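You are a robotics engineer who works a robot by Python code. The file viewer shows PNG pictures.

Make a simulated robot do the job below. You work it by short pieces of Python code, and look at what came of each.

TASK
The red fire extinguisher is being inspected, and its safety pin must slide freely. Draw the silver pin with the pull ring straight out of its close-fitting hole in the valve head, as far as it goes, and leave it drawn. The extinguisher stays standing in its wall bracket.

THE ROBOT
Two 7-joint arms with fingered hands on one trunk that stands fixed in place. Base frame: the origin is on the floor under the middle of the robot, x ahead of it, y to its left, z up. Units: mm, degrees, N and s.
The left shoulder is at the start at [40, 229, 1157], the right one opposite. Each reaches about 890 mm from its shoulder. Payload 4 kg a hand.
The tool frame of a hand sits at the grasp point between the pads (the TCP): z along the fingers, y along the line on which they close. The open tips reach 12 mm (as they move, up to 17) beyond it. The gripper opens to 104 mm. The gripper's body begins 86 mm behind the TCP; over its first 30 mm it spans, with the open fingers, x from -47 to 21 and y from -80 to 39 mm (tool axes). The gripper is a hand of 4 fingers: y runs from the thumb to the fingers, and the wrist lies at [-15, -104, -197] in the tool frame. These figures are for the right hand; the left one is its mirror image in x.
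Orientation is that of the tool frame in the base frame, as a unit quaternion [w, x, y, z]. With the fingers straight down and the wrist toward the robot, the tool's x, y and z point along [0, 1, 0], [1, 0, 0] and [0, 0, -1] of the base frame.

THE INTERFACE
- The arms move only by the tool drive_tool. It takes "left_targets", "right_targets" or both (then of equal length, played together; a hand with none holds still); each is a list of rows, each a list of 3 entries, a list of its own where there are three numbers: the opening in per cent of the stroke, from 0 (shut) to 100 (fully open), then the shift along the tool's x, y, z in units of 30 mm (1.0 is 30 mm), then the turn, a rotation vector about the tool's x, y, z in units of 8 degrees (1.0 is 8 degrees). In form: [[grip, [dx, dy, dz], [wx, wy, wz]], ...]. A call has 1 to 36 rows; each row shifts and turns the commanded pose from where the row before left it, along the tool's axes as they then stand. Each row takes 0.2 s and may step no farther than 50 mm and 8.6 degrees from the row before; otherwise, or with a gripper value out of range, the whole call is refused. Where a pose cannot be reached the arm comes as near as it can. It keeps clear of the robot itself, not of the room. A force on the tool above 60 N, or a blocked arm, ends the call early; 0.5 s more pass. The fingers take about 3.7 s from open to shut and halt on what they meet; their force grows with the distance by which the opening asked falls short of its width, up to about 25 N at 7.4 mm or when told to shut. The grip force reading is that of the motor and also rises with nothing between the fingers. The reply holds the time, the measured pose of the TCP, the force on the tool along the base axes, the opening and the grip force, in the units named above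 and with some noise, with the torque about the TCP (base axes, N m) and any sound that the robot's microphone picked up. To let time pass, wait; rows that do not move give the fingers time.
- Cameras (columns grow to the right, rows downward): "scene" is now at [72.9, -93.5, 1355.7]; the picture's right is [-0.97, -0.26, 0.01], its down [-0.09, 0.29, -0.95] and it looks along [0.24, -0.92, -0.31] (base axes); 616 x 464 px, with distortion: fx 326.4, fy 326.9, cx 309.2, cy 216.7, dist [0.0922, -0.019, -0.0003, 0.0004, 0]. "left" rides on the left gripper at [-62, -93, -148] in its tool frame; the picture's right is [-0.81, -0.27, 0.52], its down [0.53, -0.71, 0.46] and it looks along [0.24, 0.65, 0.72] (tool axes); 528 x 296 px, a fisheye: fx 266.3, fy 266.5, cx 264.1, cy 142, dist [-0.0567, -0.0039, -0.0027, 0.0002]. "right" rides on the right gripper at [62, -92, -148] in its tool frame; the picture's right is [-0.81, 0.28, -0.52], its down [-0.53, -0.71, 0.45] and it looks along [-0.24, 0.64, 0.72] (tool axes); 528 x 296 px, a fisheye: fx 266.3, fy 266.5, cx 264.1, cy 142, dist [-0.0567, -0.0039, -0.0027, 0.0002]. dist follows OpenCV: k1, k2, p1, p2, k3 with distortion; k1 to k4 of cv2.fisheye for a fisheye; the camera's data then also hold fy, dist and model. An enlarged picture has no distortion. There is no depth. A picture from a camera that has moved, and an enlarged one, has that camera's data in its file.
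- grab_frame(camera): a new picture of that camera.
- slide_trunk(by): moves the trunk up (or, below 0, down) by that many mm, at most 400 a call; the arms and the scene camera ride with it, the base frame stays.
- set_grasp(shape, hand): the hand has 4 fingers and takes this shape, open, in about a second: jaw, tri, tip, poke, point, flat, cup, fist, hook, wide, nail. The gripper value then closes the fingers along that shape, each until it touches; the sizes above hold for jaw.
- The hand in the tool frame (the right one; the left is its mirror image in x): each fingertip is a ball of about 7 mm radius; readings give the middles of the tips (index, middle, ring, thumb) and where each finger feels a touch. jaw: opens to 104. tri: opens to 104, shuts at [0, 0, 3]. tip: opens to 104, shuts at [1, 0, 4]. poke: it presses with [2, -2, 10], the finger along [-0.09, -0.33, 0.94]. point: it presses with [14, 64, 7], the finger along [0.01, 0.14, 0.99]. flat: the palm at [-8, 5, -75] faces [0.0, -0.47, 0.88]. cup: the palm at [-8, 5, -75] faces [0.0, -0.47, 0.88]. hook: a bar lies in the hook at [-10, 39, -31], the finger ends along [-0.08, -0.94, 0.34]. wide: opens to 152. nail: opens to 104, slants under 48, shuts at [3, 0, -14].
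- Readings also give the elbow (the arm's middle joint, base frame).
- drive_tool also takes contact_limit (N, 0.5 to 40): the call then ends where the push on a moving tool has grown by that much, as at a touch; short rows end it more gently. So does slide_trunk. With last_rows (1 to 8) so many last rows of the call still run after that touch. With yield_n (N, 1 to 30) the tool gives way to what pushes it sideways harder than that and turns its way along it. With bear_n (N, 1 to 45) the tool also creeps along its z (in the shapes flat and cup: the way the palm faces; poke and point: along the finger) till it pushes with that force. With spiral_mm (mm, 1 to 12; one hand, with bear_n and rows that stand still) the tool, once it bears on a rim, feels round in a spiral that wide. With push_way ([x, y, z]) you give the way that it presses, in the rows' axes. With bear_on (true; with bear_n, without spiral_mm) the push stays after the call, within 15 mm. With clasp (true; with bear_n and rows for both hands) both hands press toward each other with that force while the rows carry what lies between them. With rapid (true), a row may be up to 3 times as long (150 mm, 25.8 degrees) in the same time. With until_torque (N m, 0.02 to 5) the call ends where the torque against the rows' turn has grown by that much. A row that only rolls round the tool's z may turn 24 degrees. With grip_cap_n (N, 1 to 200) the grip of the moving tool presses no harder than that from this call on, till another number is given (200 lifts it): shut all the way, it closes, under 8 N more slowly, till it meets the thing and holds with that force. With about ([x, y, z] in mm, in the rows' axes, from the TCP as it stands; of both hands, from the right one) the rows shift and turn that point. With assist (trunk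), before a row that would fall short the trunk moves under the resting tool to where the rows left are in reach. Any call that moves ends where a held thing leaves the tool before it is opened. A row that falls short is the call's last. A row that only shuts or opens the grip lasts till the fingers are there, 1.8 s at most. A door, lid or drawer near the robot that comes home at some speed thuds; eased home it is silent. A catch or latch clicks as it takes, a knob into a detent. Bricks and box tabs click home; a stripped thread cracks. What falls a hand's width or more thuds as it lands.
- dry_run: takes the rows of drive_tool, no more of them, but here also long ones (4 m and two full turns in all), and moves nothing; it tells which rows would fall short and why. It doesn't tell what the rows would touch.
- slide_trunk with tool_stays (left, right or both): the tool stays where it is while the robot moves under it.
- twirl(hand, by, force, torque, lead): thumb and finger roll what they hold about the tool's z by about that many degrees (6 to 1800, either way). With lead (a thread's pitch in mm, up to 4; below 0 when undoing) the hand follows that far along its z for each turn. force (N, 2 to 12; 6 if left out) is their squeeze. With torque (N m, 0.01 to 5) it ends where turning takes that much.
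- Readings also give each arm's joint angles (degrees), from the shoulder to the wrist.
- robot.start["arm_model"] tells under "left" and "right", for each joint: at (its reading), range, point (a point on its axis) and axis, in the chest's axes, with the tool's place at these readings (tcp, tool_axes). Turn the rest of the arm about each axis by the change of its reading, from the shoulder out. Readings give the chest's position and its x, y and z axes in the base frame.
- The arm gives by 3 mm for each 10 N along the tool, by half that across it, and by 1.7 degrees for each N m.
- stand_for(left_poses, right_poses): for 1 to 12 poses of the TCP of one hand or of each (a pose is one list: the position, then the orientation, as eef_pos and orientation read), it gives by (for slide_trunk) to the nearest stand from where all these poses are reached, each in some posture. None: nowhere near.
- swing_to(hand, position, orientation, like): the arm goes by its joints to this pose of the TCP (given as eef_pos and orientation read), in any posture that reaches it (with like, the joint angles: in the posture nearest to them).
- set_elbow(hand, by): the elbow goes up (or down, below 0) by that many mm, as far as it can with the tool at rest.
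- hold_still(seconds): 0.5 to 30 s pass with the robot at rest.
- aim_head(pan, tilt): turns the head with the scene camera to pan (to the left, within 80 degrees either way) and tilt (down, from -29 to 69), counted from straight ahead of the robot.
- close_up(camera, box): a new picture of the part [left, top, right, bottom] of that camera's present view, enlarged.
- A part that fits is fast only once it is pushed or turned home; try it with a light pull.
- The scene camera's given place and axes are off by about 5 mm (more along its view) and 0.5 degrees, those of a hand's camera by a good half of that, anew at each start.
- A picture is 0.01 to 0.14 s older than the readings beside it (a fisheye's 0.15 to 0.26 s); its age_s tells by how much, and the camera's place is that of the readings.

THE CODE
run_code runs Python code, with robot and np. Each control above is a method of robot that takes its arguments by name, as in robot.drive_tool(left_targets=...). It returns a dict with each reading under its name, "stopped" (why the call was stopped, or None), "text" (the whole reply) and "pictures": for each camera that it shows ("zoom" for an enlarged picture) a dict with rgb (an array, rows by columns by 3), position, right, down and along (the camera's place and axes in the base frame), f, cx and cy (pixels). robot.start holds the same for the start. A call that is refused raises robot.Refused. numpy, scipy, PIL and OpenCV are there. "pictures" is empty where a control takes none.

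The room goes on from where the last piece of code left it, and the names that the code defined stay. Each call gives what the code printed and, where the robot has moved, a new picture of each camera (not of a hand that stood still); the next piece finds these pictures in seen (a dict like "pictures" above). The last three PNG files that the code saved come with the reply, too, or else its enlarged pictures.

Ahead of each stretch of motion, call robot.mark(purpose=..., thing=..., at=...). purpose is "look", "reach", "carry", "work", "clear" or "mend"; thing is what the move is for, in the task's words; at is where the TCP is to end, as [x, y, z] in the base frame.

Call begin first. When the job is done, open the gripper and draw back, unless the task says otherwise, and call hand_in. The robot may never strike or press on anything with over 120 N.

Request:
begin()

```text
The code runs in /workdir/runs/start0.
time: 0.0
left_eef_pos: [450.4, -61.5, 1128.0]
left_orientation: [-0.001, 0.707, 0.708, 0.0]
left_contact_force: [-0.6, 0.1, 0.0]
left_wrist_torque: [0.02, 0.02, -0.01]
left_finger_gap: 103.8
left_finger_force: 0.0
left_shape: jaw
left_fingertips: [[-5.7, 58.3, 3.2], [10.6, 59.5, 4.6], [27.5, 60.3, 0.2], [-0.5, -58.5, 1.8]]
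left_joint angles: [115.4, 11.5, -84.3, 108.8, 79.5, -96.9, 96.1]
left_elbow: [346.6, 267.4, 1309.5]
right_eef_pos: [327.1, -406.3, 1151.0]
right_orientation: [-0.002, 0.708, 0.706, 0.002]
right_contact_force: [0.6, 0.3, 0.0]
right_wrist_torque: [0.03, -0.03, -0.02]
right_finger_gap: 103.6
right_finger_force: 0.0
right_shape: jaw
right_fingertips: [[5.7, 57.5, 2.8], [-10.5, 58.6, 3.8], [-28.0, 59.0, 0.4], [0.1, -59.6, 1.3]]
right_joint angles: [62.1, 115.3, -27.9, 133.1, 106.5, -73.6, 29.6]
right_elbow: [-65.9, -545.1, 1244.0]
trunk travel left (down, up): [-363.0, 144.0]
chest position: [15.4, 0.9, 1156.7]
chest axes: [[0.9999, 0.0005, -0.0133], [-0.0005, 1.0, 0.0], [0.0133, 0.0, 0.9999]]
head pan, tilt: [-75.1, 17.7]
at 0 s; pictures: scene, right, left
```

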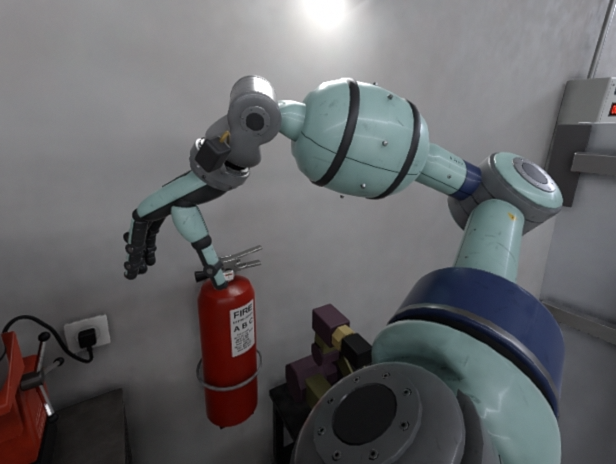

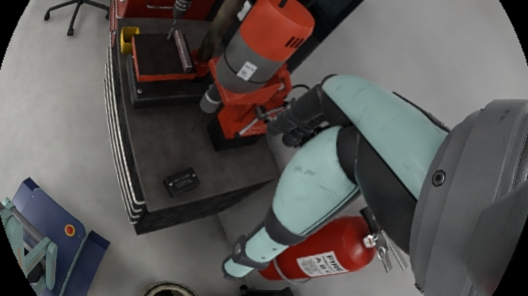

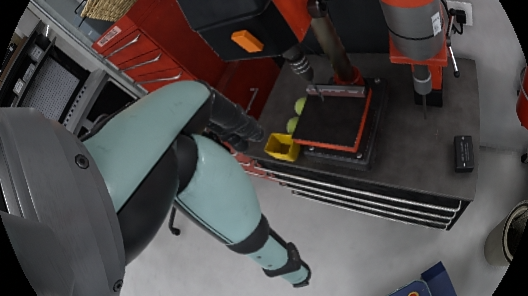

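```python
from PIL import Image
import json
print(robot.start.keys())
for k,p in robot.start['pictures'].items():
    print(k,{a:(b if a!='rgb' else b.shape) for a,b in p.items()})
print(robot.start['arm_model'])
z1=robot.close_up(camera='scene',box=[180,225,285,304])
z2=robot.close_up(camera='right',box=[330,195,440,285])
for z in (z1,z2):
    print(z['text']); print({a:(b if a!='rgb' else b.shape) for a,b in z['pictures']['zoom'].items()})
```

```text
dict_keys(['stopped', 'text', 'time', 'left_eef_pos', 'left_orientation', 'left_contact_force', 'left_wrist_torque', 'left_finger_gap', 'left_finger_force', 'left_shape', 'left_fingertips', 'left_joint angles', 'left_elbow', 'right_eef_pos', 'right_orientation', 'right_contact_force', 'right_wrist_torque', 'right_finger_gap', 'right_finger_force', 'right_shape', 'right_fingertips', 'right_joint angles', 'right_elbow', 'trunk travel left (down, up)', 'chest position', 'chest axes', 'head pan, tilt', 'pictures', 'arm_model'])
scene {'position': array([  72.9,  -93.5, 1355.7]), 'right': array([-0.9663, -0.2573,  0.0128]), 'down': array([-0.0911,  0.2945, -0.9513]), 'along': array([ 0.241 , -0.9204, -0.308 ]), 'f': 326.4, 'cx': 309.2, 'cy': 216.7, 'fy': 326.9, 'dist': array([ 0.0922, -0.019 , -0.0003,  0.0004,  0.    ]), 'model': 'radial', 'age_s': 0.045, 'rgb': (464, 616, 3)}
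right {'position': array([ 234. , -345.6, 1299.4]), 'right': array([ 0.2744, -0.8134,  0.513 ]), 'down': array([-0.7149, -0.5293, -0.4567]), 'along': array([ 0.6431, -0.2415, -0.7267]), 'f': 266.3, 'cx': 264.1, 'cy': 142.0, 'fy': 266.5, 'dist': array([-0.0567, -0.0039, -0.0027,  0.0002]), 'model': 'fisheye', 'age_s': 0.199, 'rgb': (296, 528, 3)}
left {'position': array([ 356.1, -124.4, 1275.2]), 'right': array([-0.2721, -0.8118, -0.5166]), 'down': array([-0.7148,  0.53  , -0.4562]), 'along': array([ 0.6442,  0.2451, -0.7245]), 'f': 266.3, 'cx': 264.1, 'cy': 142.0, 'fy': 266.5, 'dist': array([-0.0567, -0.0039, -0.0027,  0.0002]), 'model': 'fisheye', 'age_s': 0.225, 'rgb': (296, 528, 3)}
{'left': {'at': [115.4, 11.54, -84.31, 108.8, 79.46, -96.91, 96.1], 'range': [[-66.0, 170.0], [-23.0, 147.0], [-147.0, 147.0], [2.0, 144.0], [-164.0, 164.0], [-115.0, 115.0], [-172.0, 172.0]], 'point': [[24.6, 158.0, 0.7], [24.6, 228.9, 0.7], [115.5, 249.6, 45.3], [331.7, 268.2, 154.9], [342.6, 164.7, 171.9], [309.2, -47.1, 177.9], [343.5, -47.0, 134.9]], 'axis': [[0.0, -1.0, 0.0], [-0.4409, 0.0, 0.8975], [-0.8794, -0.2001, -0.432], [0.4566, -0.0971, -0.8844], [0.1556, 0.9874, -0.0281], [-0.7777, 0.1049, -0.6198], [-0.6234, -0.0013, 0.7819]], 'slides': [False, False, False, False, False, False, False], 'tcp': [419.1, -61.8, -16.4], 'tool_axes': [[-0.0019, 1.0, 0.0002], [0.9996, 0.0019, 0.0273], [0.0273, 0.0002, -0.9996]]}, 'right': {'at': [62.05, 115.34, -27.88, 133.08, 106.51, -73.57, 29.64], 'range': [[-66.0, 170.0], [-23.0, 147.0], [-147.0, 147.0], [2.0, 144.0], [-164.0, 164.0], [-115.0, 115.0], [-172.0, 172.0]], 'point': [[24.6, -157.9, 0.7], [24.6, -228.9, 0.7], [-14.7, -322.3, 20.9], [-82.8, -546.3, 86.1], [8.7, -523.0, 133.1], [186.6, -421.9, 197.4], [220.9, -421.8, 154.3]], 'axis':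 [[0.0, -1.0, 0.0], [-0.4569, 0.0, -0.8895], [-0.3807, -0.9038, 0.1956], [-0.497, 0.3783, 0.7809], [0.8296, 0.4711, 0.2997], [0.3853, -0.8715, 0.3035], [0.6223, 0.0025, -0.7828]], 'slides': [False, False, False, False, False, False, False], 'tcp': [296.2, -406.2, 3.0], 'tool_axes': [[0.0021, 1.0, 0.0048], [0.9997, -0.0022, 0.0259], [0.0259, 0.0047, -0.9997]]}}
5.89 times; it has an f, cx and cy of its own
{'position': array([  72.9,  -93.5, 1355.7]), 'right': array([-0.9663, -0.2573,  0.0128]), 'down': array([-0.0911,  0.2945, -0.9513]), 'along': array([ 0.241 , -0.9204, -0.308 ]), 'f': 1924.0, 'cx': 754.7, 'cy': -48.4, 'age_s': 0.045, 'rgb': (462, 616, 3)}
2.79 times; it has an f, cx and cy of its own
{'position': array([ 234. , -345.6, 1299.4]), 'right': array([ 0.2744, -0.8134,  0.513 ]), 'down': array([-0.7149, -0.5293, -0.4567]), 'along': array([ 0.6431, -0.2415, -0.7267]), 'f': 742.4, 'cx': -191.4, 'cy': -105.1, 'age_s': 0.199, 'rgb': (528, 528, 3)}
at 0 s; pictures: 002_zoom.png, 003_zoom.png
```

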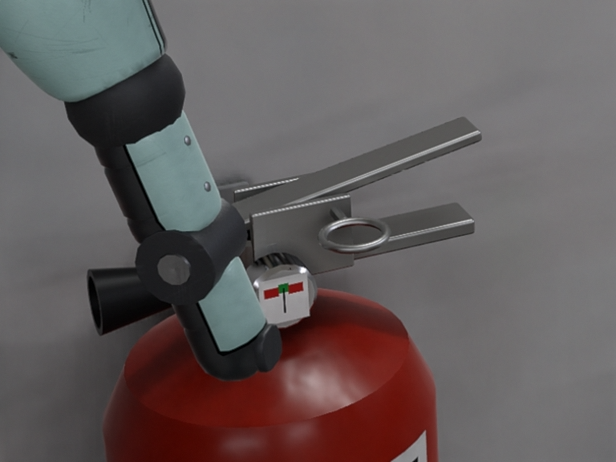

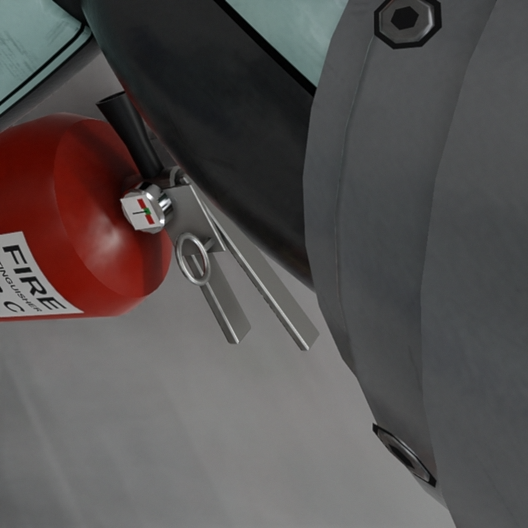

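```python
import cv2
from scipy.spatial.transform import Rotation as Rot
def ray(p,u,v):
    if 'model' in p and p.get('dist') is not None:
        K=np.array([[p['f'],0,p['cx']],[0,p.get('fy',p['f']),p['cy']],[0,0,1.]])
        pt=np.array([[[u,v]]],float)
        if p['model']=='fisheye': x,y=cv2.fisheye.undistortPoints(pt,K,np.array(p['dist'],float))[0,0]
        else: x,y=cv2.undistortPoints(pt,K,np.array(p['dist'],float))[0,0]
    else:
        x=(u-p['cx'])/p['f']; y=(v-p['cy'])/p['f']
    d=x*np.array(p['right'])+y*np.array(p['down'])+np.array(p['along'])
    return np.array(p['position'],float),d/np.linalg.norm(d)
def tri(*rays):
    A=np.zeros((3,3));b=np.zeros(3)
    for o,d in rays:
        M=np.eye(3)-np.outer(d,d);A+=M;b+=M@o
    X=np.linalg.solve(A,b)
    return X,[round(float(np.linalg.norm(np.cross(X-o,d))),1) for o,d in rays]
def proj(p,X):
    X=np.atleast_2d(X).astype(float)-np.array(p['position'])
    C=np.stack([X@p['right'],X@p['down'],X@p['along']],1)
    if 'model' in p and p.get('dist') is not None:
        K=np.array([[p['f'],0,p['cx']],[0,p.get('fy',p['f']),p['cy']],[0,0,1.]])
        if p['model']=='fisheye': return cv2.fisheye.projectPoints(C[None],np.zeros(3),np.zeros(3),K,np.array(p['dist'],float))[0][0]
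        return cv2.projectPoints(C,np.zeros(3),np.zeros(3),K,np.array(p['dist'],float))[0][:,0]
    return np.stack([p['cx']+p['f']*C[:,0]/C[:,2],p['cy']+p['f']*C[:,1]/C[:,2]],1)
np.set_printoptions(precision=3,suppress=True)
A=z1['pictures']['zoom'];B=z2['pictures']['zoom']
for n,a,b in [('ring',(354,234.5),(193,259)),('upper lever tip',(481,135),(305,349)),('lower lever tip',(474,227),(235,343)),('gauge',(284,296),(140,212)),('hole',(336,212),(213,243))]:
    print(n,tri(ray(A,*a),ray(B,*b)))
z3=robot.close_up(camera='scene',box=[220,250,266,284])
z4=robot.close_up(camera='right',box=[360,228,410,274])
for z in (z3,z4):
    print(z['text']); print({a:(b if a!='rgb' else b.shape) for a,b in z['pictures']['zoom'].items()})
```

```text
ring (array([ 436.487, -783.813,  976.156]), [3.7, 3.7])
upper lever tip (array([ 415.81 , -876.266,  985.924]), [4.9, 4.9])
lower lever tip (array([ 419.966, -874.74 ,  938.375]), [4.3, 4.3])
gauge (array([ 459.771, -760.99 ,  954.918]), [3.8, 3.8])
hole (array([ 457.857, -809.598,  972.341]), [3.4, 3.4])
13.51 times; it has an f, cx and cy of its own
{'position': array([  72.9,  -93.5, 1355.7]), 'right': array([-0.966, -0.257,  0.013]), 'down': array([-0.091,  0.294, -0.951]), 'along': array([ 0.241, -0.92 , -0.308]), 'f': 4409.2, 'cx': 1196.1, 'cy': -443.8, 'age_s': 0.045, 'rgb': (462, 616, 3)}
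6.30 times; it has an f, cx and cy of its own
{'position': array([ 234. , -345.6, 1299.4]), 'right': array([ 0.274, -0.813,  0.513]), 'down': array([-0.715, -0.529, -0.457]), 'along': array([ 0.643, -0.241, -0.727]), 'f': 1677.0, 'cx': -667.4, 'cy': -575.3, 'age_s': 0.199, 'rgb': (528, 528, 3)}
at 0 s; pictures: 004_zoom.png, 005_zoom.png
```

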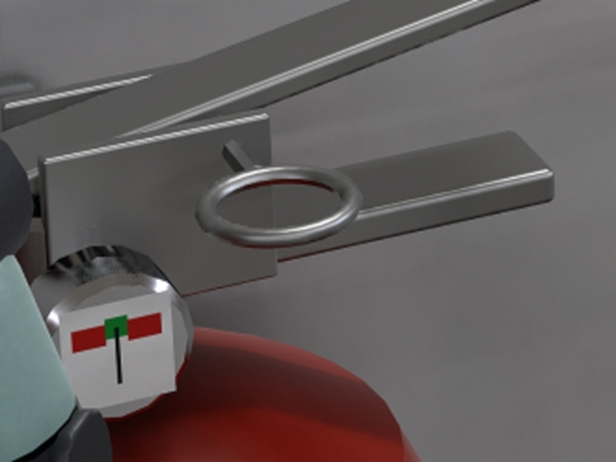

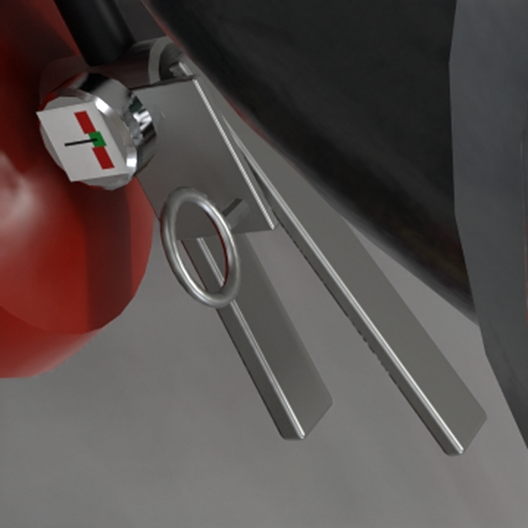

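```python
C=z3['pictures']['zoom'];D=z4['pictures']['zoom']
def onz(p,u,v,z):
    o,d=ray(p,u,v);return o+d*(z-o[2])/d[2]
pts={'plateTL':((43,160),(194,79)),'plateTR':((269,117),(274,229)),'plateBR':((277,274),(183,240)),'hole':((230,149),(242,204)),'ring':((279,206),(201,246)),'lowtip':((552,172),(303,436))}
for n,(a,b) in pts.items(): print(n,tri(ray(C,*a),ray(D,*b)))
for p,i in ((C,0),(D,1)):
    a=onz(p,*pts['plateTL'][i],978);b=onz(p,*pts['plateTR'][i],978);d=b-a
    print('plate',a,b,np.linalg.norm(d),np.degrees(np.arctan2(d[1],d[0])))
    a=onz(p,*pts['hole'][i],973);b=onz(p,*pts['ring'][i],973);d=b-a
    print('pin',a,b,np.linalg.norm(d),np.degrees(np.arctan2(d[1],d[0])))
a=onz(C,362,214,945);b=onz(C,551,172,945);d=b-a;print(np.degrees(np.arctan2(d[1],d[0])))
a=onz(D,198,238,945);b=onz(D,303,436,945);d=b-a;print(np.degrees(np.arctan2(d[1],d[0])))
z5=robot.close_up(camera='left',box=[448,30,528,170])
z6=robot.close_up(camera='scene',box=[140,220,400,464])
z7=robot.close_up(camera='right',box=[230,170,430,296])
```

```text
plateTL (array([ 476.105, -767.58 ,  988.307]), [3.5, 3.5])
plateTR (array([ 452.206, -811.854,  979.584]), [4.0, 4.0])
plateBR (array([ 461.955, -831.263,  934.512]), [3.4, 3.4])
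hole (array([ 455.524, -801.596,  977.098]), [3.9, 3.9])
ring (array([ 437.81 , -786.391,  974.386]), [3.9, 3.9])
lowtip (array([ 418.089, -869.679,  944.418]), [4.6, 4.6])
plate [ 484.48  -788.641  978.   ] [ 451.393 -818.688  978.   ] 44.69461553811807 -137.75605674546696
pin [ 457.148 -812.685  973.   ] [ 436.674 -792.491  973.   ] 28.75815384737632 135.3945842145415
plate [ 487.119 -779.467  978.   ] [ 455.968 -810.758  978.   ] 44.15329351210295 -134.8721805260923
pin [ 461.082 -804.298  973.   ] [ 441.396 -785.073  973.   ] 27.515833115923634 135.6784290966976
-135.37697647449127
-133.98047316335015
at 0 s; pictures: 006_zoom.png, 007_zoom.png, 008_zoom.png
```

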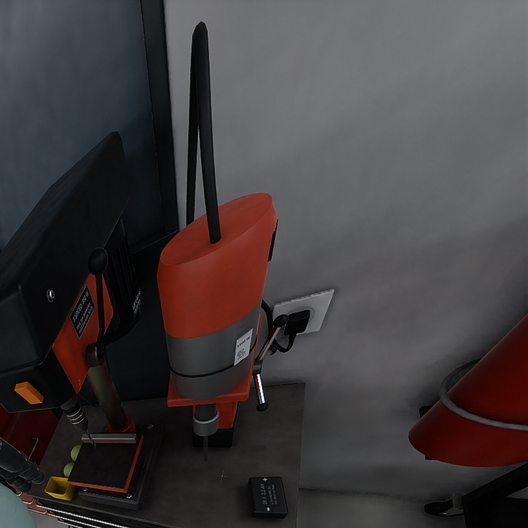

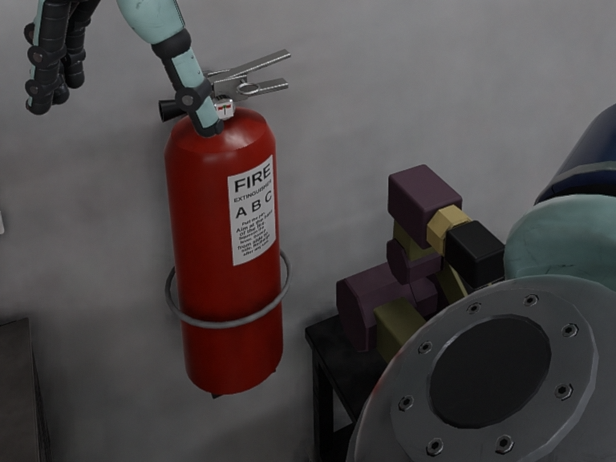

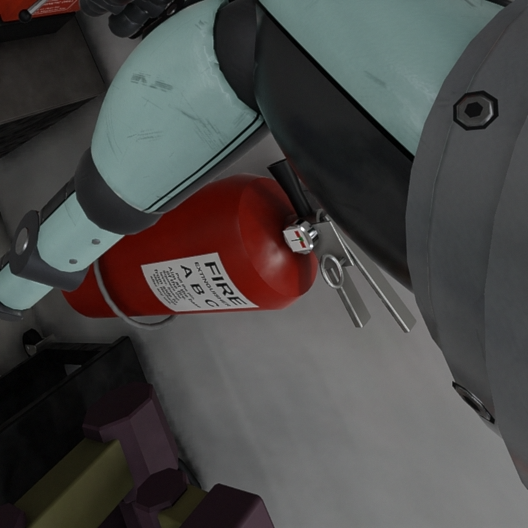

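```python
E=z6['pictures']['zoom'];F=z7['pictures']['zoom'];G=z5['pictures']['zoom']
print('table corner',tri(ray(E,305,330),ray(F,128,337)))
print('purple top',tri(ray(E,390,176),ray(F,217,485)))
print('foot',tri(ray(E,213,398),ray(G,426,459)))
def Rq(q): return Rot.from_quat([q[1],q[2],q[3],q[0]])
def qR(R): q=R.as_quat(); return [q[3],q[0],q[1],q[2]]
def pose(r): return np.array(r['right_eef_pos'],float),Rq(r['right_orientation'])
def orient(az,tilt):
    a=np.radians(az);t=np.radians(tilt)
    f=np.array([np.cos(a),np.sin(a),0]);z=f*np.cos(t)+np.array([0,0,-1])*np.sin(t)
    x=np.array([-np.sin(a),np.cos(a),0]);y=np.cross(z,x)
    return Rot.from_matrix(np.stack([x,y,z],1))
def rows_from(p0,R0,way):
    rows=[];p=p0;R=R0
    for g,pn,Rn in way:
        rows.append([float(g),(R.inv().apply(pn-p)/30).tolist(),(np.degrees((R.inv()*Rn).as_rotvec())/8).tolist()]);p=pn;R=Rn
    return rows
def line(p0,R0,p1,R1,n,g0,g1,ease=True):
    rv=(R0.inv()*R1).as_rotvec();w=[]
    for i in range(1,n+1):
        s=i/n
        if ease: s=0.5*s+0.5*(3*s*s-2*s**3)
        w.append((g0+(g1-g0)*i/n,p0+(p1-p0)*s,R0*Rot.from_rotvec(rv*s)))
    return w
p0,R0=pose(robot.start)
ring=np.array([437,-785,975.]);nrm=np.array([-1,1,0])/2**.5
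for tilt in (0,15,30):
    R1=orient(-45,tilt);pre=ring-R1.apply([0,0,110])
    w=line(p0,R0,pre,R1,16,100,45)+line(pre,R1,ring,R1,5,45,45)+line(ring,R1,ring+nrm*160,R1,6,45,45)
    print(tilt,pre,robot.dry_run(right_targets=rows_from(p0,R0,w))['text'])
```

```text
table corner (array([ 448.228, -977.243,  386.744]), [3.5, 3.5])
purple top (array([ 247.273, -750.058,  893.469]), [16.4, 16.4])
foot (array([ 488.67 , -727.122,  492.294]), [2.3, 2.3])
0 [ 359.218 -707.218  975.   ] right hand would fall short: row 21 (row 21: joint 1, 3 at its end (1 is at the shoulder); short by 19.0 mm and 0.0 degrees; another posture of the arm reaches the last pose; with assist the robot looks for a place from which the rows are in reach)
right fingertips at the last pose, as now bent (base frame): [[328.0, -670.0, 1033.0], [317.0, -683.0, 1034.0], [302.0, -692.0, 1034.0], [323.0, -674.0, 916.0]]
15 [ 361.869 -709.869 1003.47 ] every row is in reach
right fingertips at the last pose, as now bent (base frame): [[339.0, -680.0, 1030.0], [327.0, -693.0, 1031.0], [313.0, -702.0, 1032.0], [312.0, -662.0, 917.0]]
30 [ 369.639 -717.639 1030.   ] every row is in reach
right fingertips at the last pose, as now bent (base frame): [[348.0, -690.0, 1024.0], [337.0, -703.0, 1024.0], [323.0, -713.0, 1026.0], [302.0, -652.0, 923.0]]
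at 0 s; pictures: scene
```

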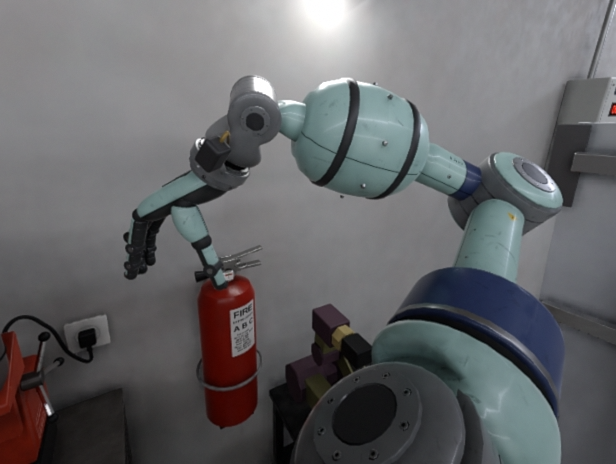

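```python
z8=robot.close_up(camera='scene',box=[265,290,385,430])
z9=robot.close_up(camera='right',box=[230,250,340,296])
o,d=ray(E,425,190)
for t in (700,800,900,1000,1100,1200): 
    X=o+d*t;print(t,X,proj(F,X),proj(z9['pictures']['zoom'],X))
```

```text
700 [ 173.087 -660.107  957.053] [[184.85  665.113]] [[ 397.473 1029.693]]
800 [ 187.399 -741.05   900.103] [[219.747 621.265]] [[472.465 935.464]]
900 [ 201.712 -821.994  843.154] [[243.148 591.861]] [[522.755 872.275]]
1000 [ 216.024 -902.938  786.204] [[259.931 570.774]] [[558.821 826.958]]
1100 [ 230.336 -983.882  729.254] [[272.555 554.911]] [[585.951 792.869]]
1200 [  244.649 -1064.826   672.305] [[282.396 542.546]] [[607.099 766.296]]
at 0 s; pictures: 013_zoom.png, 014_zoom.png
```

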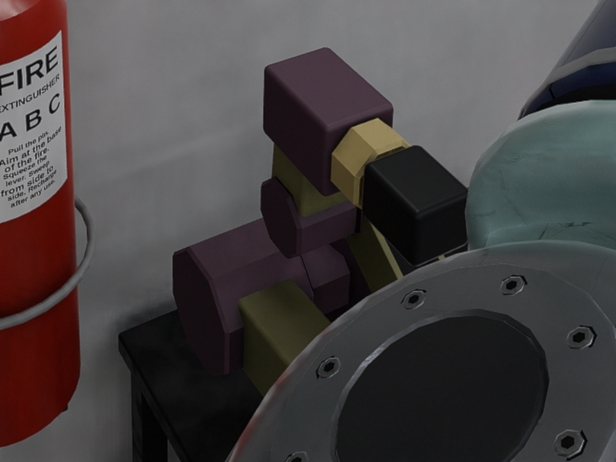

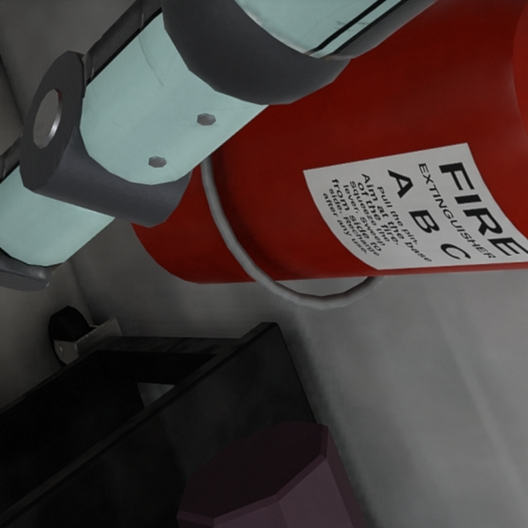

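```python
R1=orient(-45,20);pre=ring-R1.apply([0,0,100])
w=line(p0,R0,pre,R1,16,100,38)
print(robot.dry_run(right_targets=rows_from(p0,R0,w+line(pre,R1,ring,R1,5,45,45)+line(ring,R1,ring+nrm*160,R1,6,45,45)))['text'])
robot.mark(purpose='reach',thing='pull ring of the safety pin',at=pre.tolist())
r=robot.set_grasp(shape='tip',hand='right')
print(r['right_fingertips'])
p0,R0=pose(r)
r=robot.drive_tool(right_targets=rows_from(p0,R0,line(p0,R0,pre,R1,16,100,38)))
print(r['text'])
```

```text
every row is in reach
right fingertips at the last pose, as now bent (base frame): [[342.0, -684.0, 1028.0], [331.0, -697.0, 1029.0], [316.0, -706.0, 1030.0], [309.0, -659.0, 919.0]]
[[-0.1, 58.1, 3.2], [-9.9, -4.1, -41.4], [-25.4, -7.3, -51.1], [0.1, -59.6, 1.3]]
time: 5.2
left_eef_pos: [449.0, -61.2, 1127.3]
left_orientation: [-0.001, 0.707, 0.708, 0.0]
left_contact_force: [0.4, 0.0, -0.4]
left_wrist_torque: [-0.01, 0.01, -0.01]
left_finger_gap: 103.8
left_finger_force: 0.0
left_shape: jaw
left_fingertips: [[-5.7, 58.3, 3.2], [10.6, 59.5, 4.6], [27.5, 60.3, 0.2], [-0.5, -58.5, 1.8]]
left_joint angles: [115.3, 11.6, -84.4, 108.9, 79.4, -96.9, 96.1]
left_elbow: [349.4, 271.6, 1306.9]
right_eef_pos: [370.6, -720.1, 1009.0]
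right_orientation: [0.532, 0.755, 0.313, 0.221]
right_contact_force: [0.2, -0.4, -0.8]
right_wrist_torque: [0.01, 0.02, 0.01]
right_finger_gap: 38.5
right_finger_force: 0.1
right_shape: tip
right_fingertips: [[-0.2, 26.7, 3.4], [-9.7, -4.4, -47.1], [-24.7, -7.2, -56.0], [0.3, -27.5, 2.9]]
right_joint angles: [143.2, 143.0, -132.7, 113.1, -54.6, -26.9, 99.7]
right_elbow: [-97.1, -453.2, 936.1]
right joints allow a turn about the tool's z of: [70.0, -260.0]
trunk travel left (down, up): [-363.0, 144.0]
chest position: [15.3, 1.0, 1157.0]
chest axes: [[0.9999, -0.0002, -0.0132], [0.0002, 1.0, 0.0], [0.0132, 0.0, 0.9999]]
head pan, tilt: [-75.1, 17.7]
at 5 s; pictures: scene, right
```

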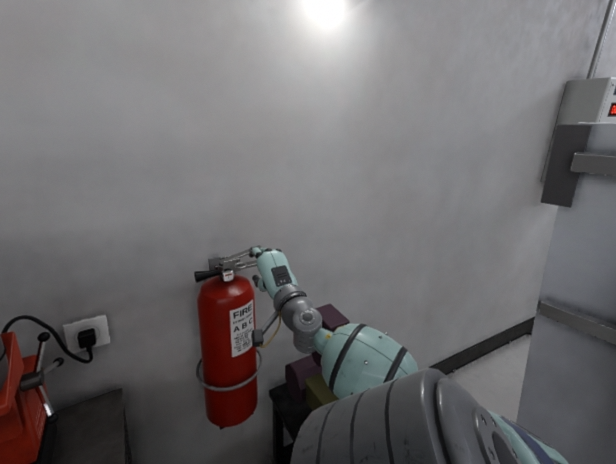

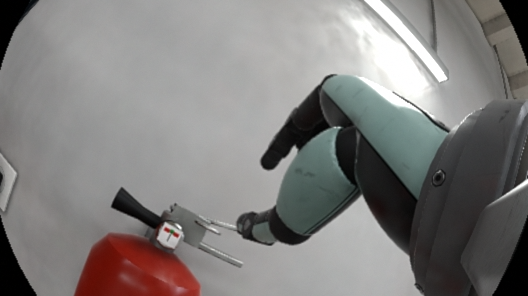

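```python
S1=seen
za=robot.close_up(camera='scene',box=[190,228,292,305]);H=za['pictures']['zoom']
zb=robot.close_up(camera='right',box=[150,185,230,265]);I=zb['pictures']['zoom']
zc=robot.close_up(camera='right',box=[150,120,310,280]);J=zc['pictures']['zoom']
p1,Rm=pose(r)
tips=p1+Rm.apply(np.array(r['right_fingertips']))
print(tips)
for P in (H,I,J):
    print({a:(b if a!='rgb' else b.shape) for a,b in P.items()});print(proj(P,tips[[0,3]]),proj(P,ring))
```

```text
[[ 379.068 -728.855 1033.003]
 [ 331.295 -694.595 1020.683]
 [ 314.1   -698.628 1021.028]
 [ 366.214 -715.274  982.126]]
{'position': array([  72.7,  -93.4, 1356. ]), 'right': array([-0.966, -0.257,  0.013]), 'down': array([-0.091,  0.294, -0.951]), 'along': array([ 0.24 , -0.92 , -0.308]), 'f': 1974.1, 'cx': 716.1, 'cy': -67.6, 'age_s': 0.03, 'rgb': (462, 616, 3)}
[[359.095 172.789]
 [380.702 312.25 ]] [[295.237 227.26 ]]
{'position': array([ 292.9, -555.4,  972.8]), 'right': array([-0.851, -0.296,  0.434]), 'down': array([-0.245, -0.507, -0.826]), 'along': array([ 0.465, -0.81 ,  0.359]), 'f': 1359.3, 'cx': 700.7, 'cy': -223.1, 'age_s': 0.184, 'rgb': (528, 528, 3)}
[[ 728.353 -108.413]
 [ 610.597  227.89 ]] [[412.519 201.47 ]]
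{'position': array([ 292.9, -555.4,  972.8]), 'right': array([-0.851, -0.296,  0.434]), 'down': array([-0.245, -0.507, -0.826]), 'along': array([ 0.465, -0.81 ,  0.359]), 'f': 725.8, 'cx': 384.4, 'cy': 64.7, 'age_s': 0.184, 'rgb': (528, 528, 3)}
[[399.166 125.937]
 [336.289 305.507]] [[230.525 291.4  ]]
at 5 s; pictures: 019_zoom.png, 020_zoom.png, 021_zoom.png
```

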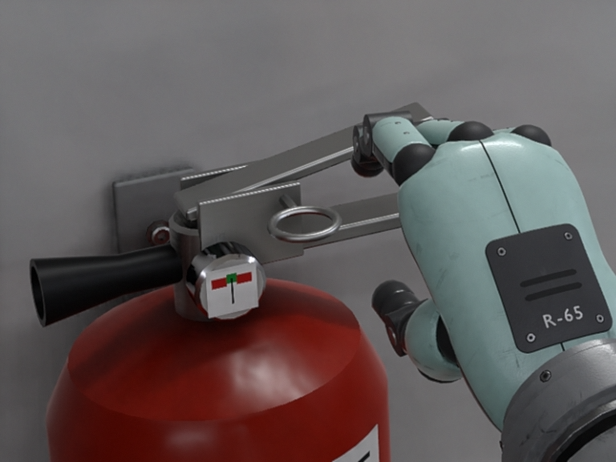

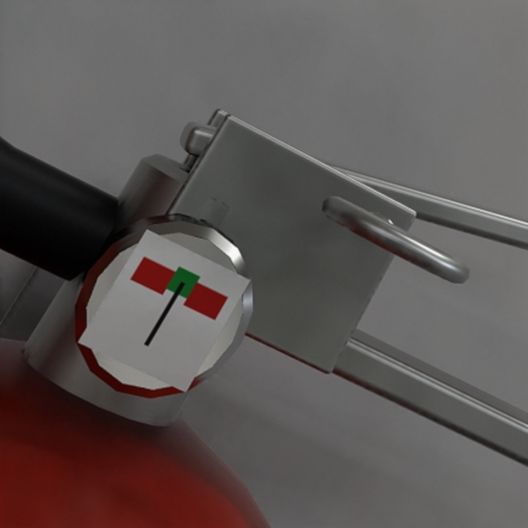

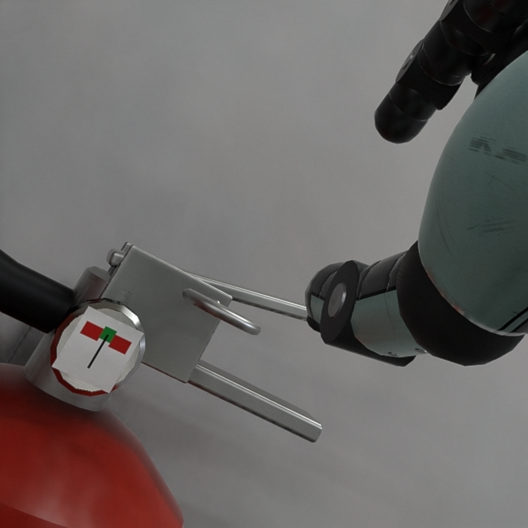

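```python
from scipy.optimize import least_squares
def cproj(p,X,e):
    X=np.array(X,float)-p['position'];Cc=np.array([X@p['right'],X@p['down'],X@p['along']])
    Cc=Rot.from_rotvec(np.radians(e[3:])).apply(Cc-e[:3])
    return np.array([p['cx']+p['f']*Cc[0]/Cc[2],p['cy']+p['f']*Cc[1]/Cc[2]]),Cc[2]
obs=[]
for n,(a,b) in pts.items(): obs+= [(n,C,0,a,0.5),(n,D,1,b,1.5)]
obs+=[('plateTL',H,0,(199.5,203),.5),('plateTR',H,0,(300,183),.5),('plateBR',H,0,(303,254),.5),('ring',H,0,(304.5,223.5),.5),('hole',H,0,(282.5,198),.5),('gauge',H,0,(232,288),.5)]
obs+=[('plateTL',I,1,(229,115),.4),('plateTR',I,1,(417,213),.4),('plateBR',I,1,(331,373),.4),('ring',I,1,(395,239),.4),('gauge',I,1,(163,311),.4),('lowtip',J,1,(322,426),.6)]
fixed=[(tips[0],H,0,(367.5,160),.8),(tips[3],H,0,(389.5,298),.8),(tips[0],J,1,(399.5,119),.8)]
def bundle(obs,fixed):
    names=sorted({o[0] for o in obs})
    def res(x):
        e=x[:12].reshape(2,6);P=dict(zip(names,x[12:].reshape(-1,3)));o=[]
        for n,p,c,uv,s in obs:
            q,dz=cproj(p,P[n],e[c]);o+=list((q-uv)*dz/p['f']/s)
        for X,p,c,uv,s in fixed:
            q,dz=cproj(p,X,e[c]);o+=list((q-uv)*dz/p['f']/s)
        o+=list(e[0]/[4,4,7,.4,.4,.4])+list(e[1]/[2,2,3,.25,.25,.25])
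        return np.array(o)
    s=least_squares(res,np.r_[np.zeros(12),np.tile(ring,len(names))])
    cov=np.sqrt(np.diag(np.linalg.inv(s.jac.T@s.jac)))
    print('cost',s.cost,s.x[:12].reshape(2,6))
    P=dict(zip(names,s.x[12:].reshape(-1,3)))
    for n,c in zip(names,cov[12:].reshape(-1,3)): print(n,P[n],c)
    return P,s.x[:12].reshape(2,6)
P,err=bundle(obs,fixed)
d=P['plateTR']-P['plateTL'];print(d,np.degrees(np.arctan2(d[1],d[0])))
d=P['ring']-P['hole'];print(d,np.degrees(np.arctan2(d[1],d[0])))
d=P['lowtip']-P['plateBR'];print(d,np.degrees(np.arctan2(d[1],d[0])))
```

```text
cost 6.27268099530627 [[-0.947  3.303  0.511  0.122  0.182  0.016]
 [ 0.151  1.267 -1.811  0.141  0.119 -0.123]]
gauge [ 473.593 -784.437  934.867] [1.723 2.457 1.206]
hole [ 459.906 -809.614  968.367] [5.227 9.732 5.315]
lowtip [ 416.437 -865.5    943.078] [1.153 2.841 1.05 ]
plateBR [ 457.096 -820.907  936.012] [1.374 2.496 1.121]
plateTL [ 489.423 -789.706  971.061] [1.463 2.017 0.917]
plateTR [ 456.509 -820.199  971.11 ] [1.198 2.132 0.851]
ring [ 442.507 -795.338  965.124] [1.137 1.989 0.871]
[-32.915 -30.493   0.049] -137.18736226914965
[-17.399  14.277  -3.244] 140.62974979644164
[-40.659 -44.593   7.066] -132.3578269552703
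at 5 s; pictures: none, as the robot has not moved
```

```python
def cray(p,u,v,e):
    d=np.array([(u-p['cx'])/p['f'],(v-p['cy'])/p['f'],1]);d=Rot.from_rotvec(np.radians(e[3:])).inv().apply(d)
    M=np.stack([p['right'],p['down'],p['along']],1);d=M@d
    return p['position']+M@e[:3],d/np.linalg.norm(d)
def conz(p,u,v,e,z):
    o,d=cray(p,u,v,e);return o+d*(z-o[2])/d[2]
X,q=tri(cray(H,395,338,err[0]),cray(J,338,300,err[1]));print('thumb disc',Rm.inv().apply(X-p1),q)
def ontool(p,u,v,x):
    o,d=cray(p,u,v,err[1]);o=Rm.inv().apply(o-p1);d=Rm.inv().apply(d);return o+d*(x-o[0])/d[0]
print('index DIP',ontool(J,428,75,1),'PIP',ontool(J,470,10,2),'thumb MCP',ontool(J,440,305,0))
ax=P['gauge']-nrm*26;print('neck foot',tri(cray(H,176,311,err[0]),cray(I,24,358,err[1])))
zd=robot.close_up(camera='scene',box=[215,245,265,283]);K=zd['pictures']['zoom']
ze=robot.close_up(camera='scene',box=[420,300,545,394]);L=ze['pictures']['zoom']
```

```text
thumb disc [  8.299 -37.986 -19.427] [0.6, 0.6]
index DIP [ 1.    35.644 -8.509] PIP [  2.     49.606 -24.461] thumb MCP [  0.    -40.086 -43.238]
neck foot (array([ 509.244, -797.319,  911.724]), [0.5, 0.5])
at 5 s; pictures: 022_zoom.png, 023_zoom.png
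```

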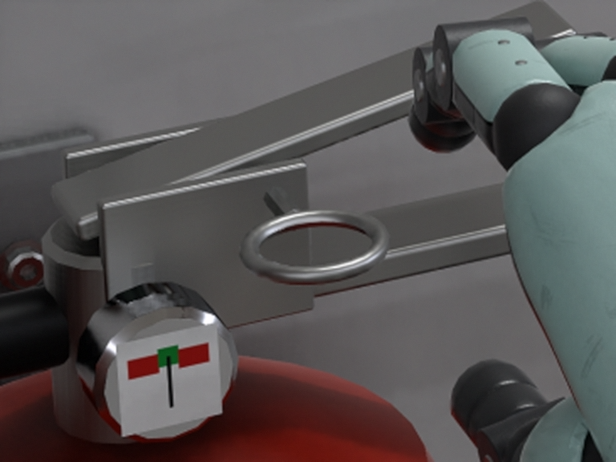

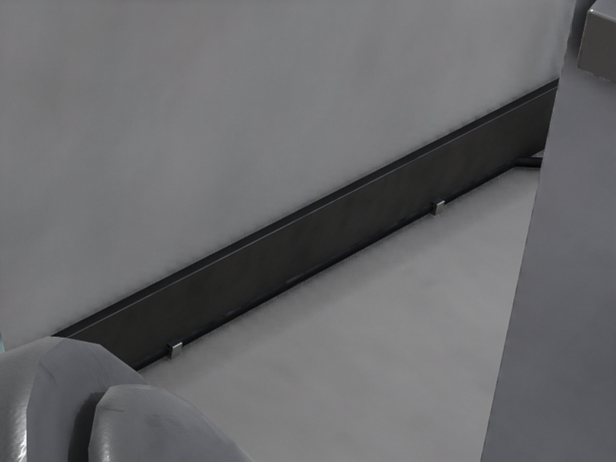

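```python
def az(p,a,b,e,z):
    d=conz(p,*b,e,z)-conz(p,*a,e,z);return round(float(np.degrees(np.arctan2(d[1],d[0]))),2),round(float(np.linalg.norm(d)),1)
print('wall',az(L,(52,335),(558,79),err[0],100))
print('plate',az(K,(104,207),(305,166),err[0],971))
print('lever',az(K,(390,250),(504,225),err[0],943))
print('lever C',az(C,(362,214),(551,172),err[0],943))
print('lever D',az(D,(198,238),(303,436),err[1],943))
print('plate D',az(D,(194,79),(274,229),err[1],971))
print('pin',az(K,(272,196),(314.5,245.5),err[0],965))
print('ring dia',az(K,(240,250),(389,241),err[0],965))
print('across plates',az(K,(66,158),(103,207),err[0],971))
print(conz(K,314.5,245.5,err[0],965.1),conz(K,272,196,err[0],965.1))
```

```text
wall (-135.34, 947.9)
plate (-136.09, 44.5)
lever (-135.72, 27.2)
lever C (-135.39, 41.1)
lever D (-134.07, 59.0)
plate D (-134.96, 45.0)
pin (135.61, 27.7)
ring dia (-155.7, 31.4)
across plates (135.44, 28.1)
[ 442.829 -795.542  965.1  ] [ 462.649 -814.945  965.1  ]
at 5 s; pictures: none, as the robot has not moved
```

```python
ring=np.array([442.6,-795.4,965.1]);a=np.radians(134.8);nrm=np.array([np.cos(a),np.sin(a),0]);lat=np.array([nrm[1],-nrm[0],0]);up=np.array([0,0,1.])
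G1=ring+7.5*nrm-0.8*up;R2=orient(-45.2,20)
robot.mark(purpose='reach',thing='pull ring of the safety pin',at=G1.tolist())
r=robot.drive_tool(right_targets=rows_from(p1,Rm,line(p1,Rm,G1,R2,9,38,24)))
def show(r):
    p,R=pose(r);M=np.stack([nrm,lat,up])
    print('t',r['time'],'stopped',r['stopped']);print(' pos',p,'rel(n,lat,up)',M@(p-ring),'rot err',np.degrees((R*R2.inv()).as_rotvec()))
    print(' F(n,lat,up)',M@np.array(r['right_contact_force']),'T',r['right_wrist_torque'],'gap',r['right_finger_gap'],'grip',r['right_finger_force'],r['right_fingertips'])
    for l in r['text'].split('\n'):
        if not l.startswith(('time','left_','right_eef','right_orient','right_contact_force:','right_wrist','right_finger_','right_shape','right_fingertips','right_joint a','right_elbow','trunk','chest','head','right joints')): print(' ',l)
show(r);print(G1)
zf=robot.close_up(camera='scene',box=[210,238,276,288]);zg=robot.close_up(camera='right',box=[205,150,305,250])
```

```text
t 7.4 stopped None
 pos [ 436.7 -789.7  964.2] rel(n,lat,up) [ 8.202 -0.17  -0.9  ] rot err [ 0.207 -0.07   0.082]
 F(n,lat,up) [-0.424  0.001 -0.1  ] T [-0.01, -0.02, 0.05] gap 25.4 grip 0.1 [[-0.7, 19.1, 4.0], [-9.7, -4.4, -47.1], [-24.3, -6.2, -55.6], [-0.4, -20.5, 3.3]]
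[ 437.315 -790.078  964.3  ]
at 7 s; pictures: scene, right, 025_zoom.png, 026_zoom.png
```

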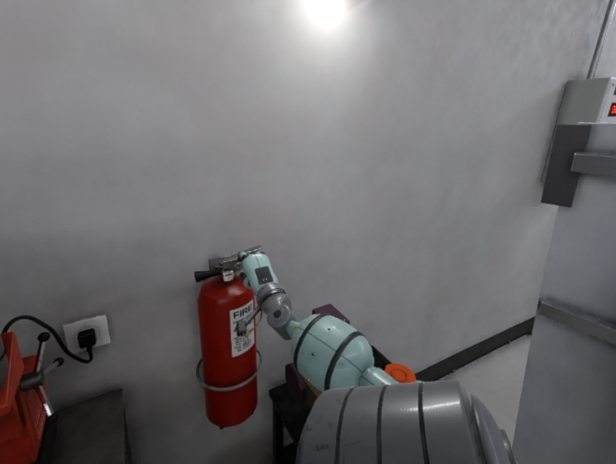

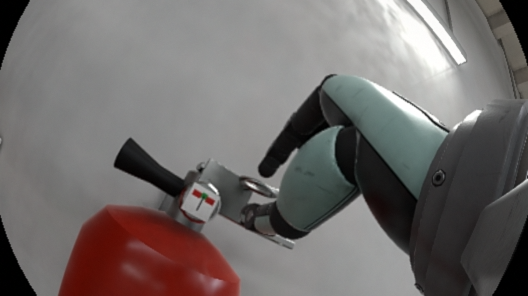

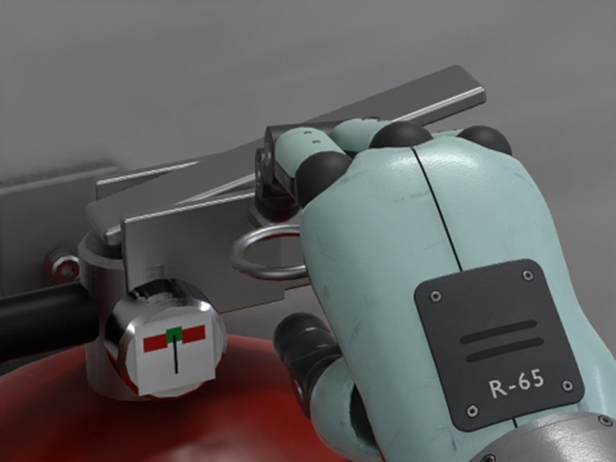

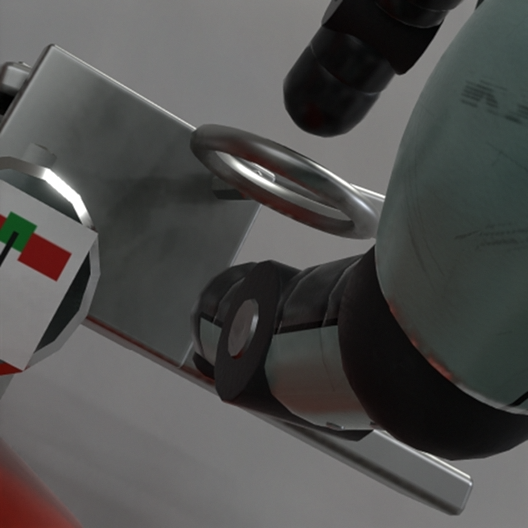

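```python
M1=zf['pictures']['zoom'];N1=zg['pictures']['zoom']
p2,Rm2=pose(r);tips2=p2+Rm2.apply(np.array(r['right_fingertips']))
obs2=obs+[('ring',N1,1,(287,181),.4),('plateTL',N1,1,(53,45),.4),('plateBR',N1,1,(181,367),.4),('lowtip',N1,1,(470,482),.6),('plateTL',M1,0,(126,221),.5),('plateBR',M1,0,(284,298),.5),('gauge',M1,0,(176,349),.5),('ring',K,0,(314.5,245.5),.5)]
fixed2=fixed+[(tips2[0],N1,1,(325,94),.5),(tips2[3],N1,1,(236,306),.8),(tips2[0],M1,0,(273,198),.6),(tips2[3],M1,0,(299.5,338),.5)]
P2,err2=bundle(obs2,fixed2)
Mx=np.stack([nrm,lat,up])
print(Mx@(tips2[0]-P2['ring']),Mx@(tips2[3]-P2['ring']),Mx@((tips2[0]+tips2[3])/2-P2['ring']))
```

```text
cost 31.161665905892338 [[-2.418  3.991  0.899  0.071  0.01   0.036]
 [ 3.049  3.069 -3.656 -0.062  0.259 -0.391]]
gauge [ 473.004 -786.371  934.35 ] [1.021 1.463 0.685]
hole [ 459.292 -811.426  967.797] [4.985 9.324 5.082]
lowtip [ 416.498 -868.614  942.014] [0.66  1.553 0.501]
plateBR [ 456.503 -822.358  935.558] [0.652 1.124 0.454]
plateTL [ 488.19  -790.214  971.034] [0.711 0.946 0.409]
plateTR [ 455.498 -821.515  970.859] [0.784 1.323 0.522]
ring [ 441.491 -796.382  964.991] [0.544 0.903 0.38 ]
[-2.203  0.567 15.769] [ 12.062   0.973 -21.178] [ 4.929  0.77  -2.705]
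at 7 s; pictures: none, as the robot has not moved
```

```python
robot.mark(purpose='reach',thing='pull ring of the safety pin',at=G1.tolist())
dd=R2.inv().apply(-0.5*lat+0.4*up)/30
r=robot.drive_tool(right_targets=[[0,dd.tolist(),[0,0,0]]]+[[0,[0,0,0],[0,0,0]]]*5)
show(r)
zf=robot.close_up(camera='scene',box=[210,238,276,288]);zg=robot.close_up(camera='right',box=[205,150,305,250])
```

```text
t 9.9 stopped None
 pos [ 437.9 -791.1  962.5] rel(n,lat,up) [ 6.363 -0.305 -2.6  ] rot err [ 0.538 -0.208  0.131]
 F(n,lat,up) [-6.155 -0.756  0.   ] T [0.11, -0.16, -0.04] gap 0.0 grip 24.9 [[3.3, -3.4, 2.4], [-9.2, -3.1, -56.9], [-25.5, -5.1, -65.5], [-6.2, -3.2, 0.0]]
  right_mean force: [3.12, -3.78, 0.39]
  right_touch: [[4.4, -1.0, -13.5], -, -, [-3.0, -3.7, -6.6]]
at 10 s; pictures: scene, right, 029_zoom.png, 030_zoom.png
```

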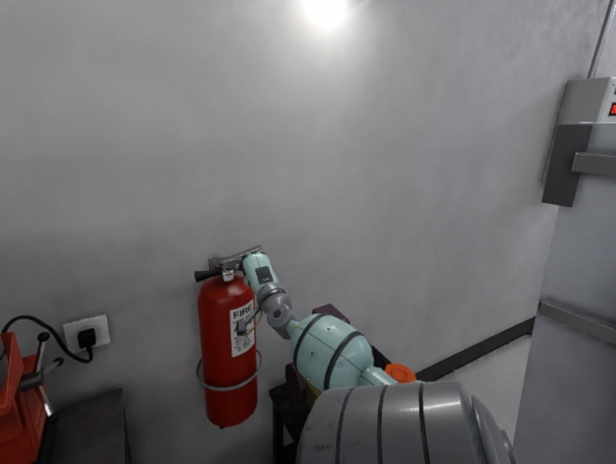

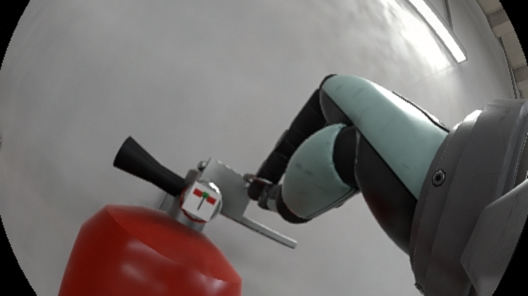

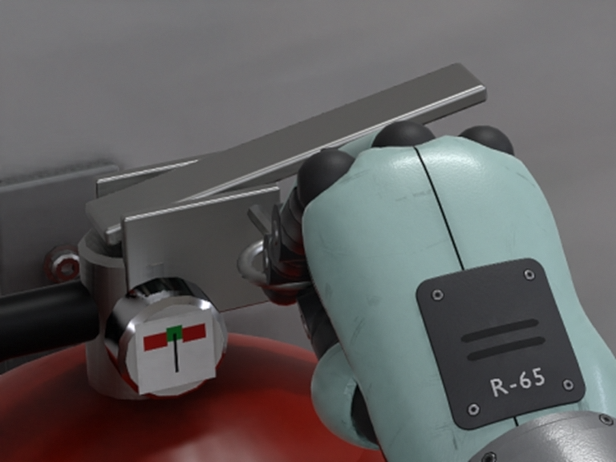

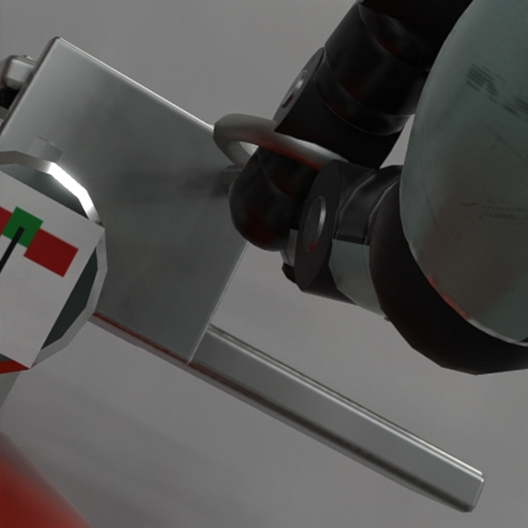

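```python
robot.mark(purpose='work',thing='safety pin',at=(G1+nrm*45).tolist())
step=(R2.inv().apply(nrm*2.2)/30).tolist()
r=robot.drive_tool(right_targets=[[0,step,[0,0,0]]]*32,contact_limit=7)
show(r)
zf=robot.close_up(camera='scene',box=[210,238,276,288]);zg=robot.close_up(camera='right',box=[185,150,305,260])
```

```text
t 15.4 stopped stopped in row 25 (right hand): the force on the tool changed by as much as was asked; the commanded pose now lies on the row's line, as far along as the tool got
 pos [ 405.7 -757.2  959.2] rel(n,lat,up) [53.107  0.734 -5.9  ] rot err [ 0.492  0.077 -0.087]
 F(n,lat,up) [-6.648 -0.401  0.   ] T [0.11, -0.13, -0.03] gap 0.0 grip 25.6 [[3.3, -3.4, 2.4], [-9.0, -1.5, -59.2], [-24.8, -4.2, -66.5], [-6.2, -3.2, 0.0]]
  right_touch: [[5.3, -1.2, -13.2], -, -, [-3.1, -3.7, -7.3]]
  stopped in row 25 (right hand): the force on the tool changed by as much as was asked; the commanded pose now lies on the row's line, as far along as the tool got
at 15 s; pictures: scene, right, 033_zoom.png, 034_zoom.png
```

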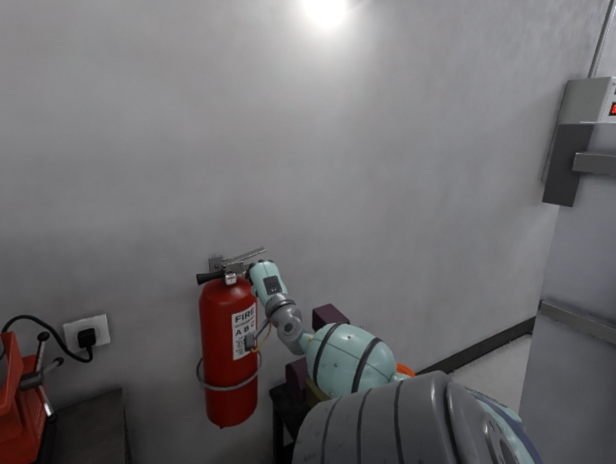

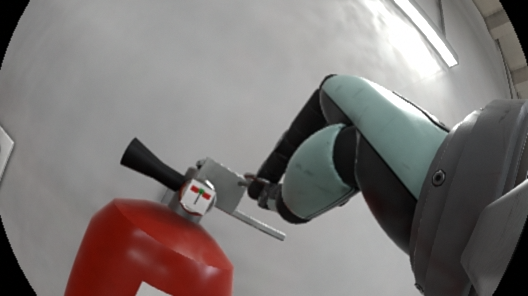

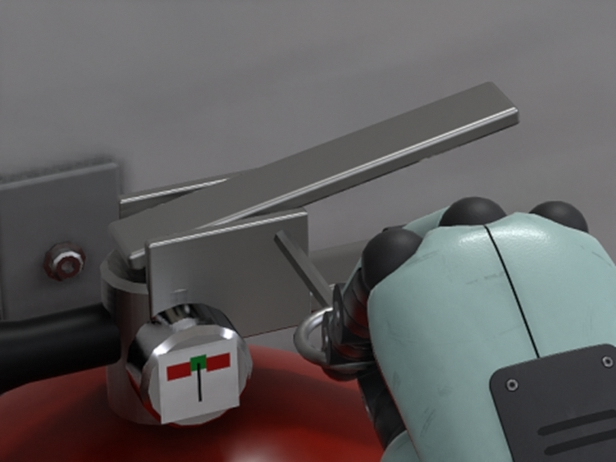

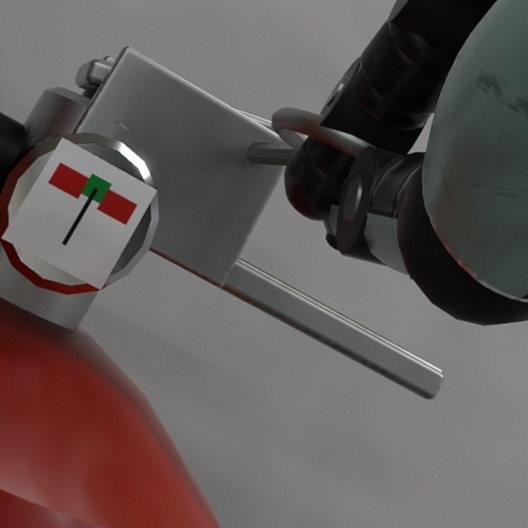

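```python
M2=zf['pictures']['zoom'];N2=zg['pictures']['zoom']
for n,a_,b_ in [('plateTL',(150,246),(128,47)),('plateBR',(308,324),(223,286)),('hole',(280,236),(254,153)),('gauge',(200,382),(78,214))]:
    X,q=tri(cray(M2,*a_,err2[0]),cray(N2,*b_,err2[1]));print(n,X,q,'moved',Mx@(X-P2[n]),'rel ring0',Mx@(X-P2['ring']))
print('plate before',Mx@(P2['plateTL']-P2['ring']),Mx@(P2['plateBR']-P2['ring']),Mx@(P2['plateTR']-P2['ring']))
zh=robot.close_up(camera='scene',box=[140,220,400,464]);zi=robot.close_up(camera='scene',box=[170,335,290,435]);zj=robot.close_up(camera='left',box=[448,30,528,170])
```

```text
plateTL [ 472.345 -774.274  971.43 ] [0.5, 0.5] moved [22.476 -0.012  0.395] rel ring0 [-6.054 37.472  6.439]
plateBR [ 441.587 -806.964  935.652] [0.2, 0.2] moved [21.434  0.264  0.094] rel ring0 [ -7.576  -7.387 -29.339]
hole [ 446.851 -801.945  965.135] [0.3, 0.3] moved [15.494 -2.147 -2.662] rel ring0 [-7.724 -0.116  0.144]
gauge [ 457.341 -769.519  933.972] [0.7, 0.7] moved [22.994  0.761 -0.379] rel ring0 [  7.893  30.176 -31.019]
plate before [-28.529  37.483   6.043] [-29.01   -7.651 -29.434] [-27.703  -7.77    5.868]
at 15 s; pictures: 036_zoom.png, 037_zoom.png, 038_zoom.png
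```

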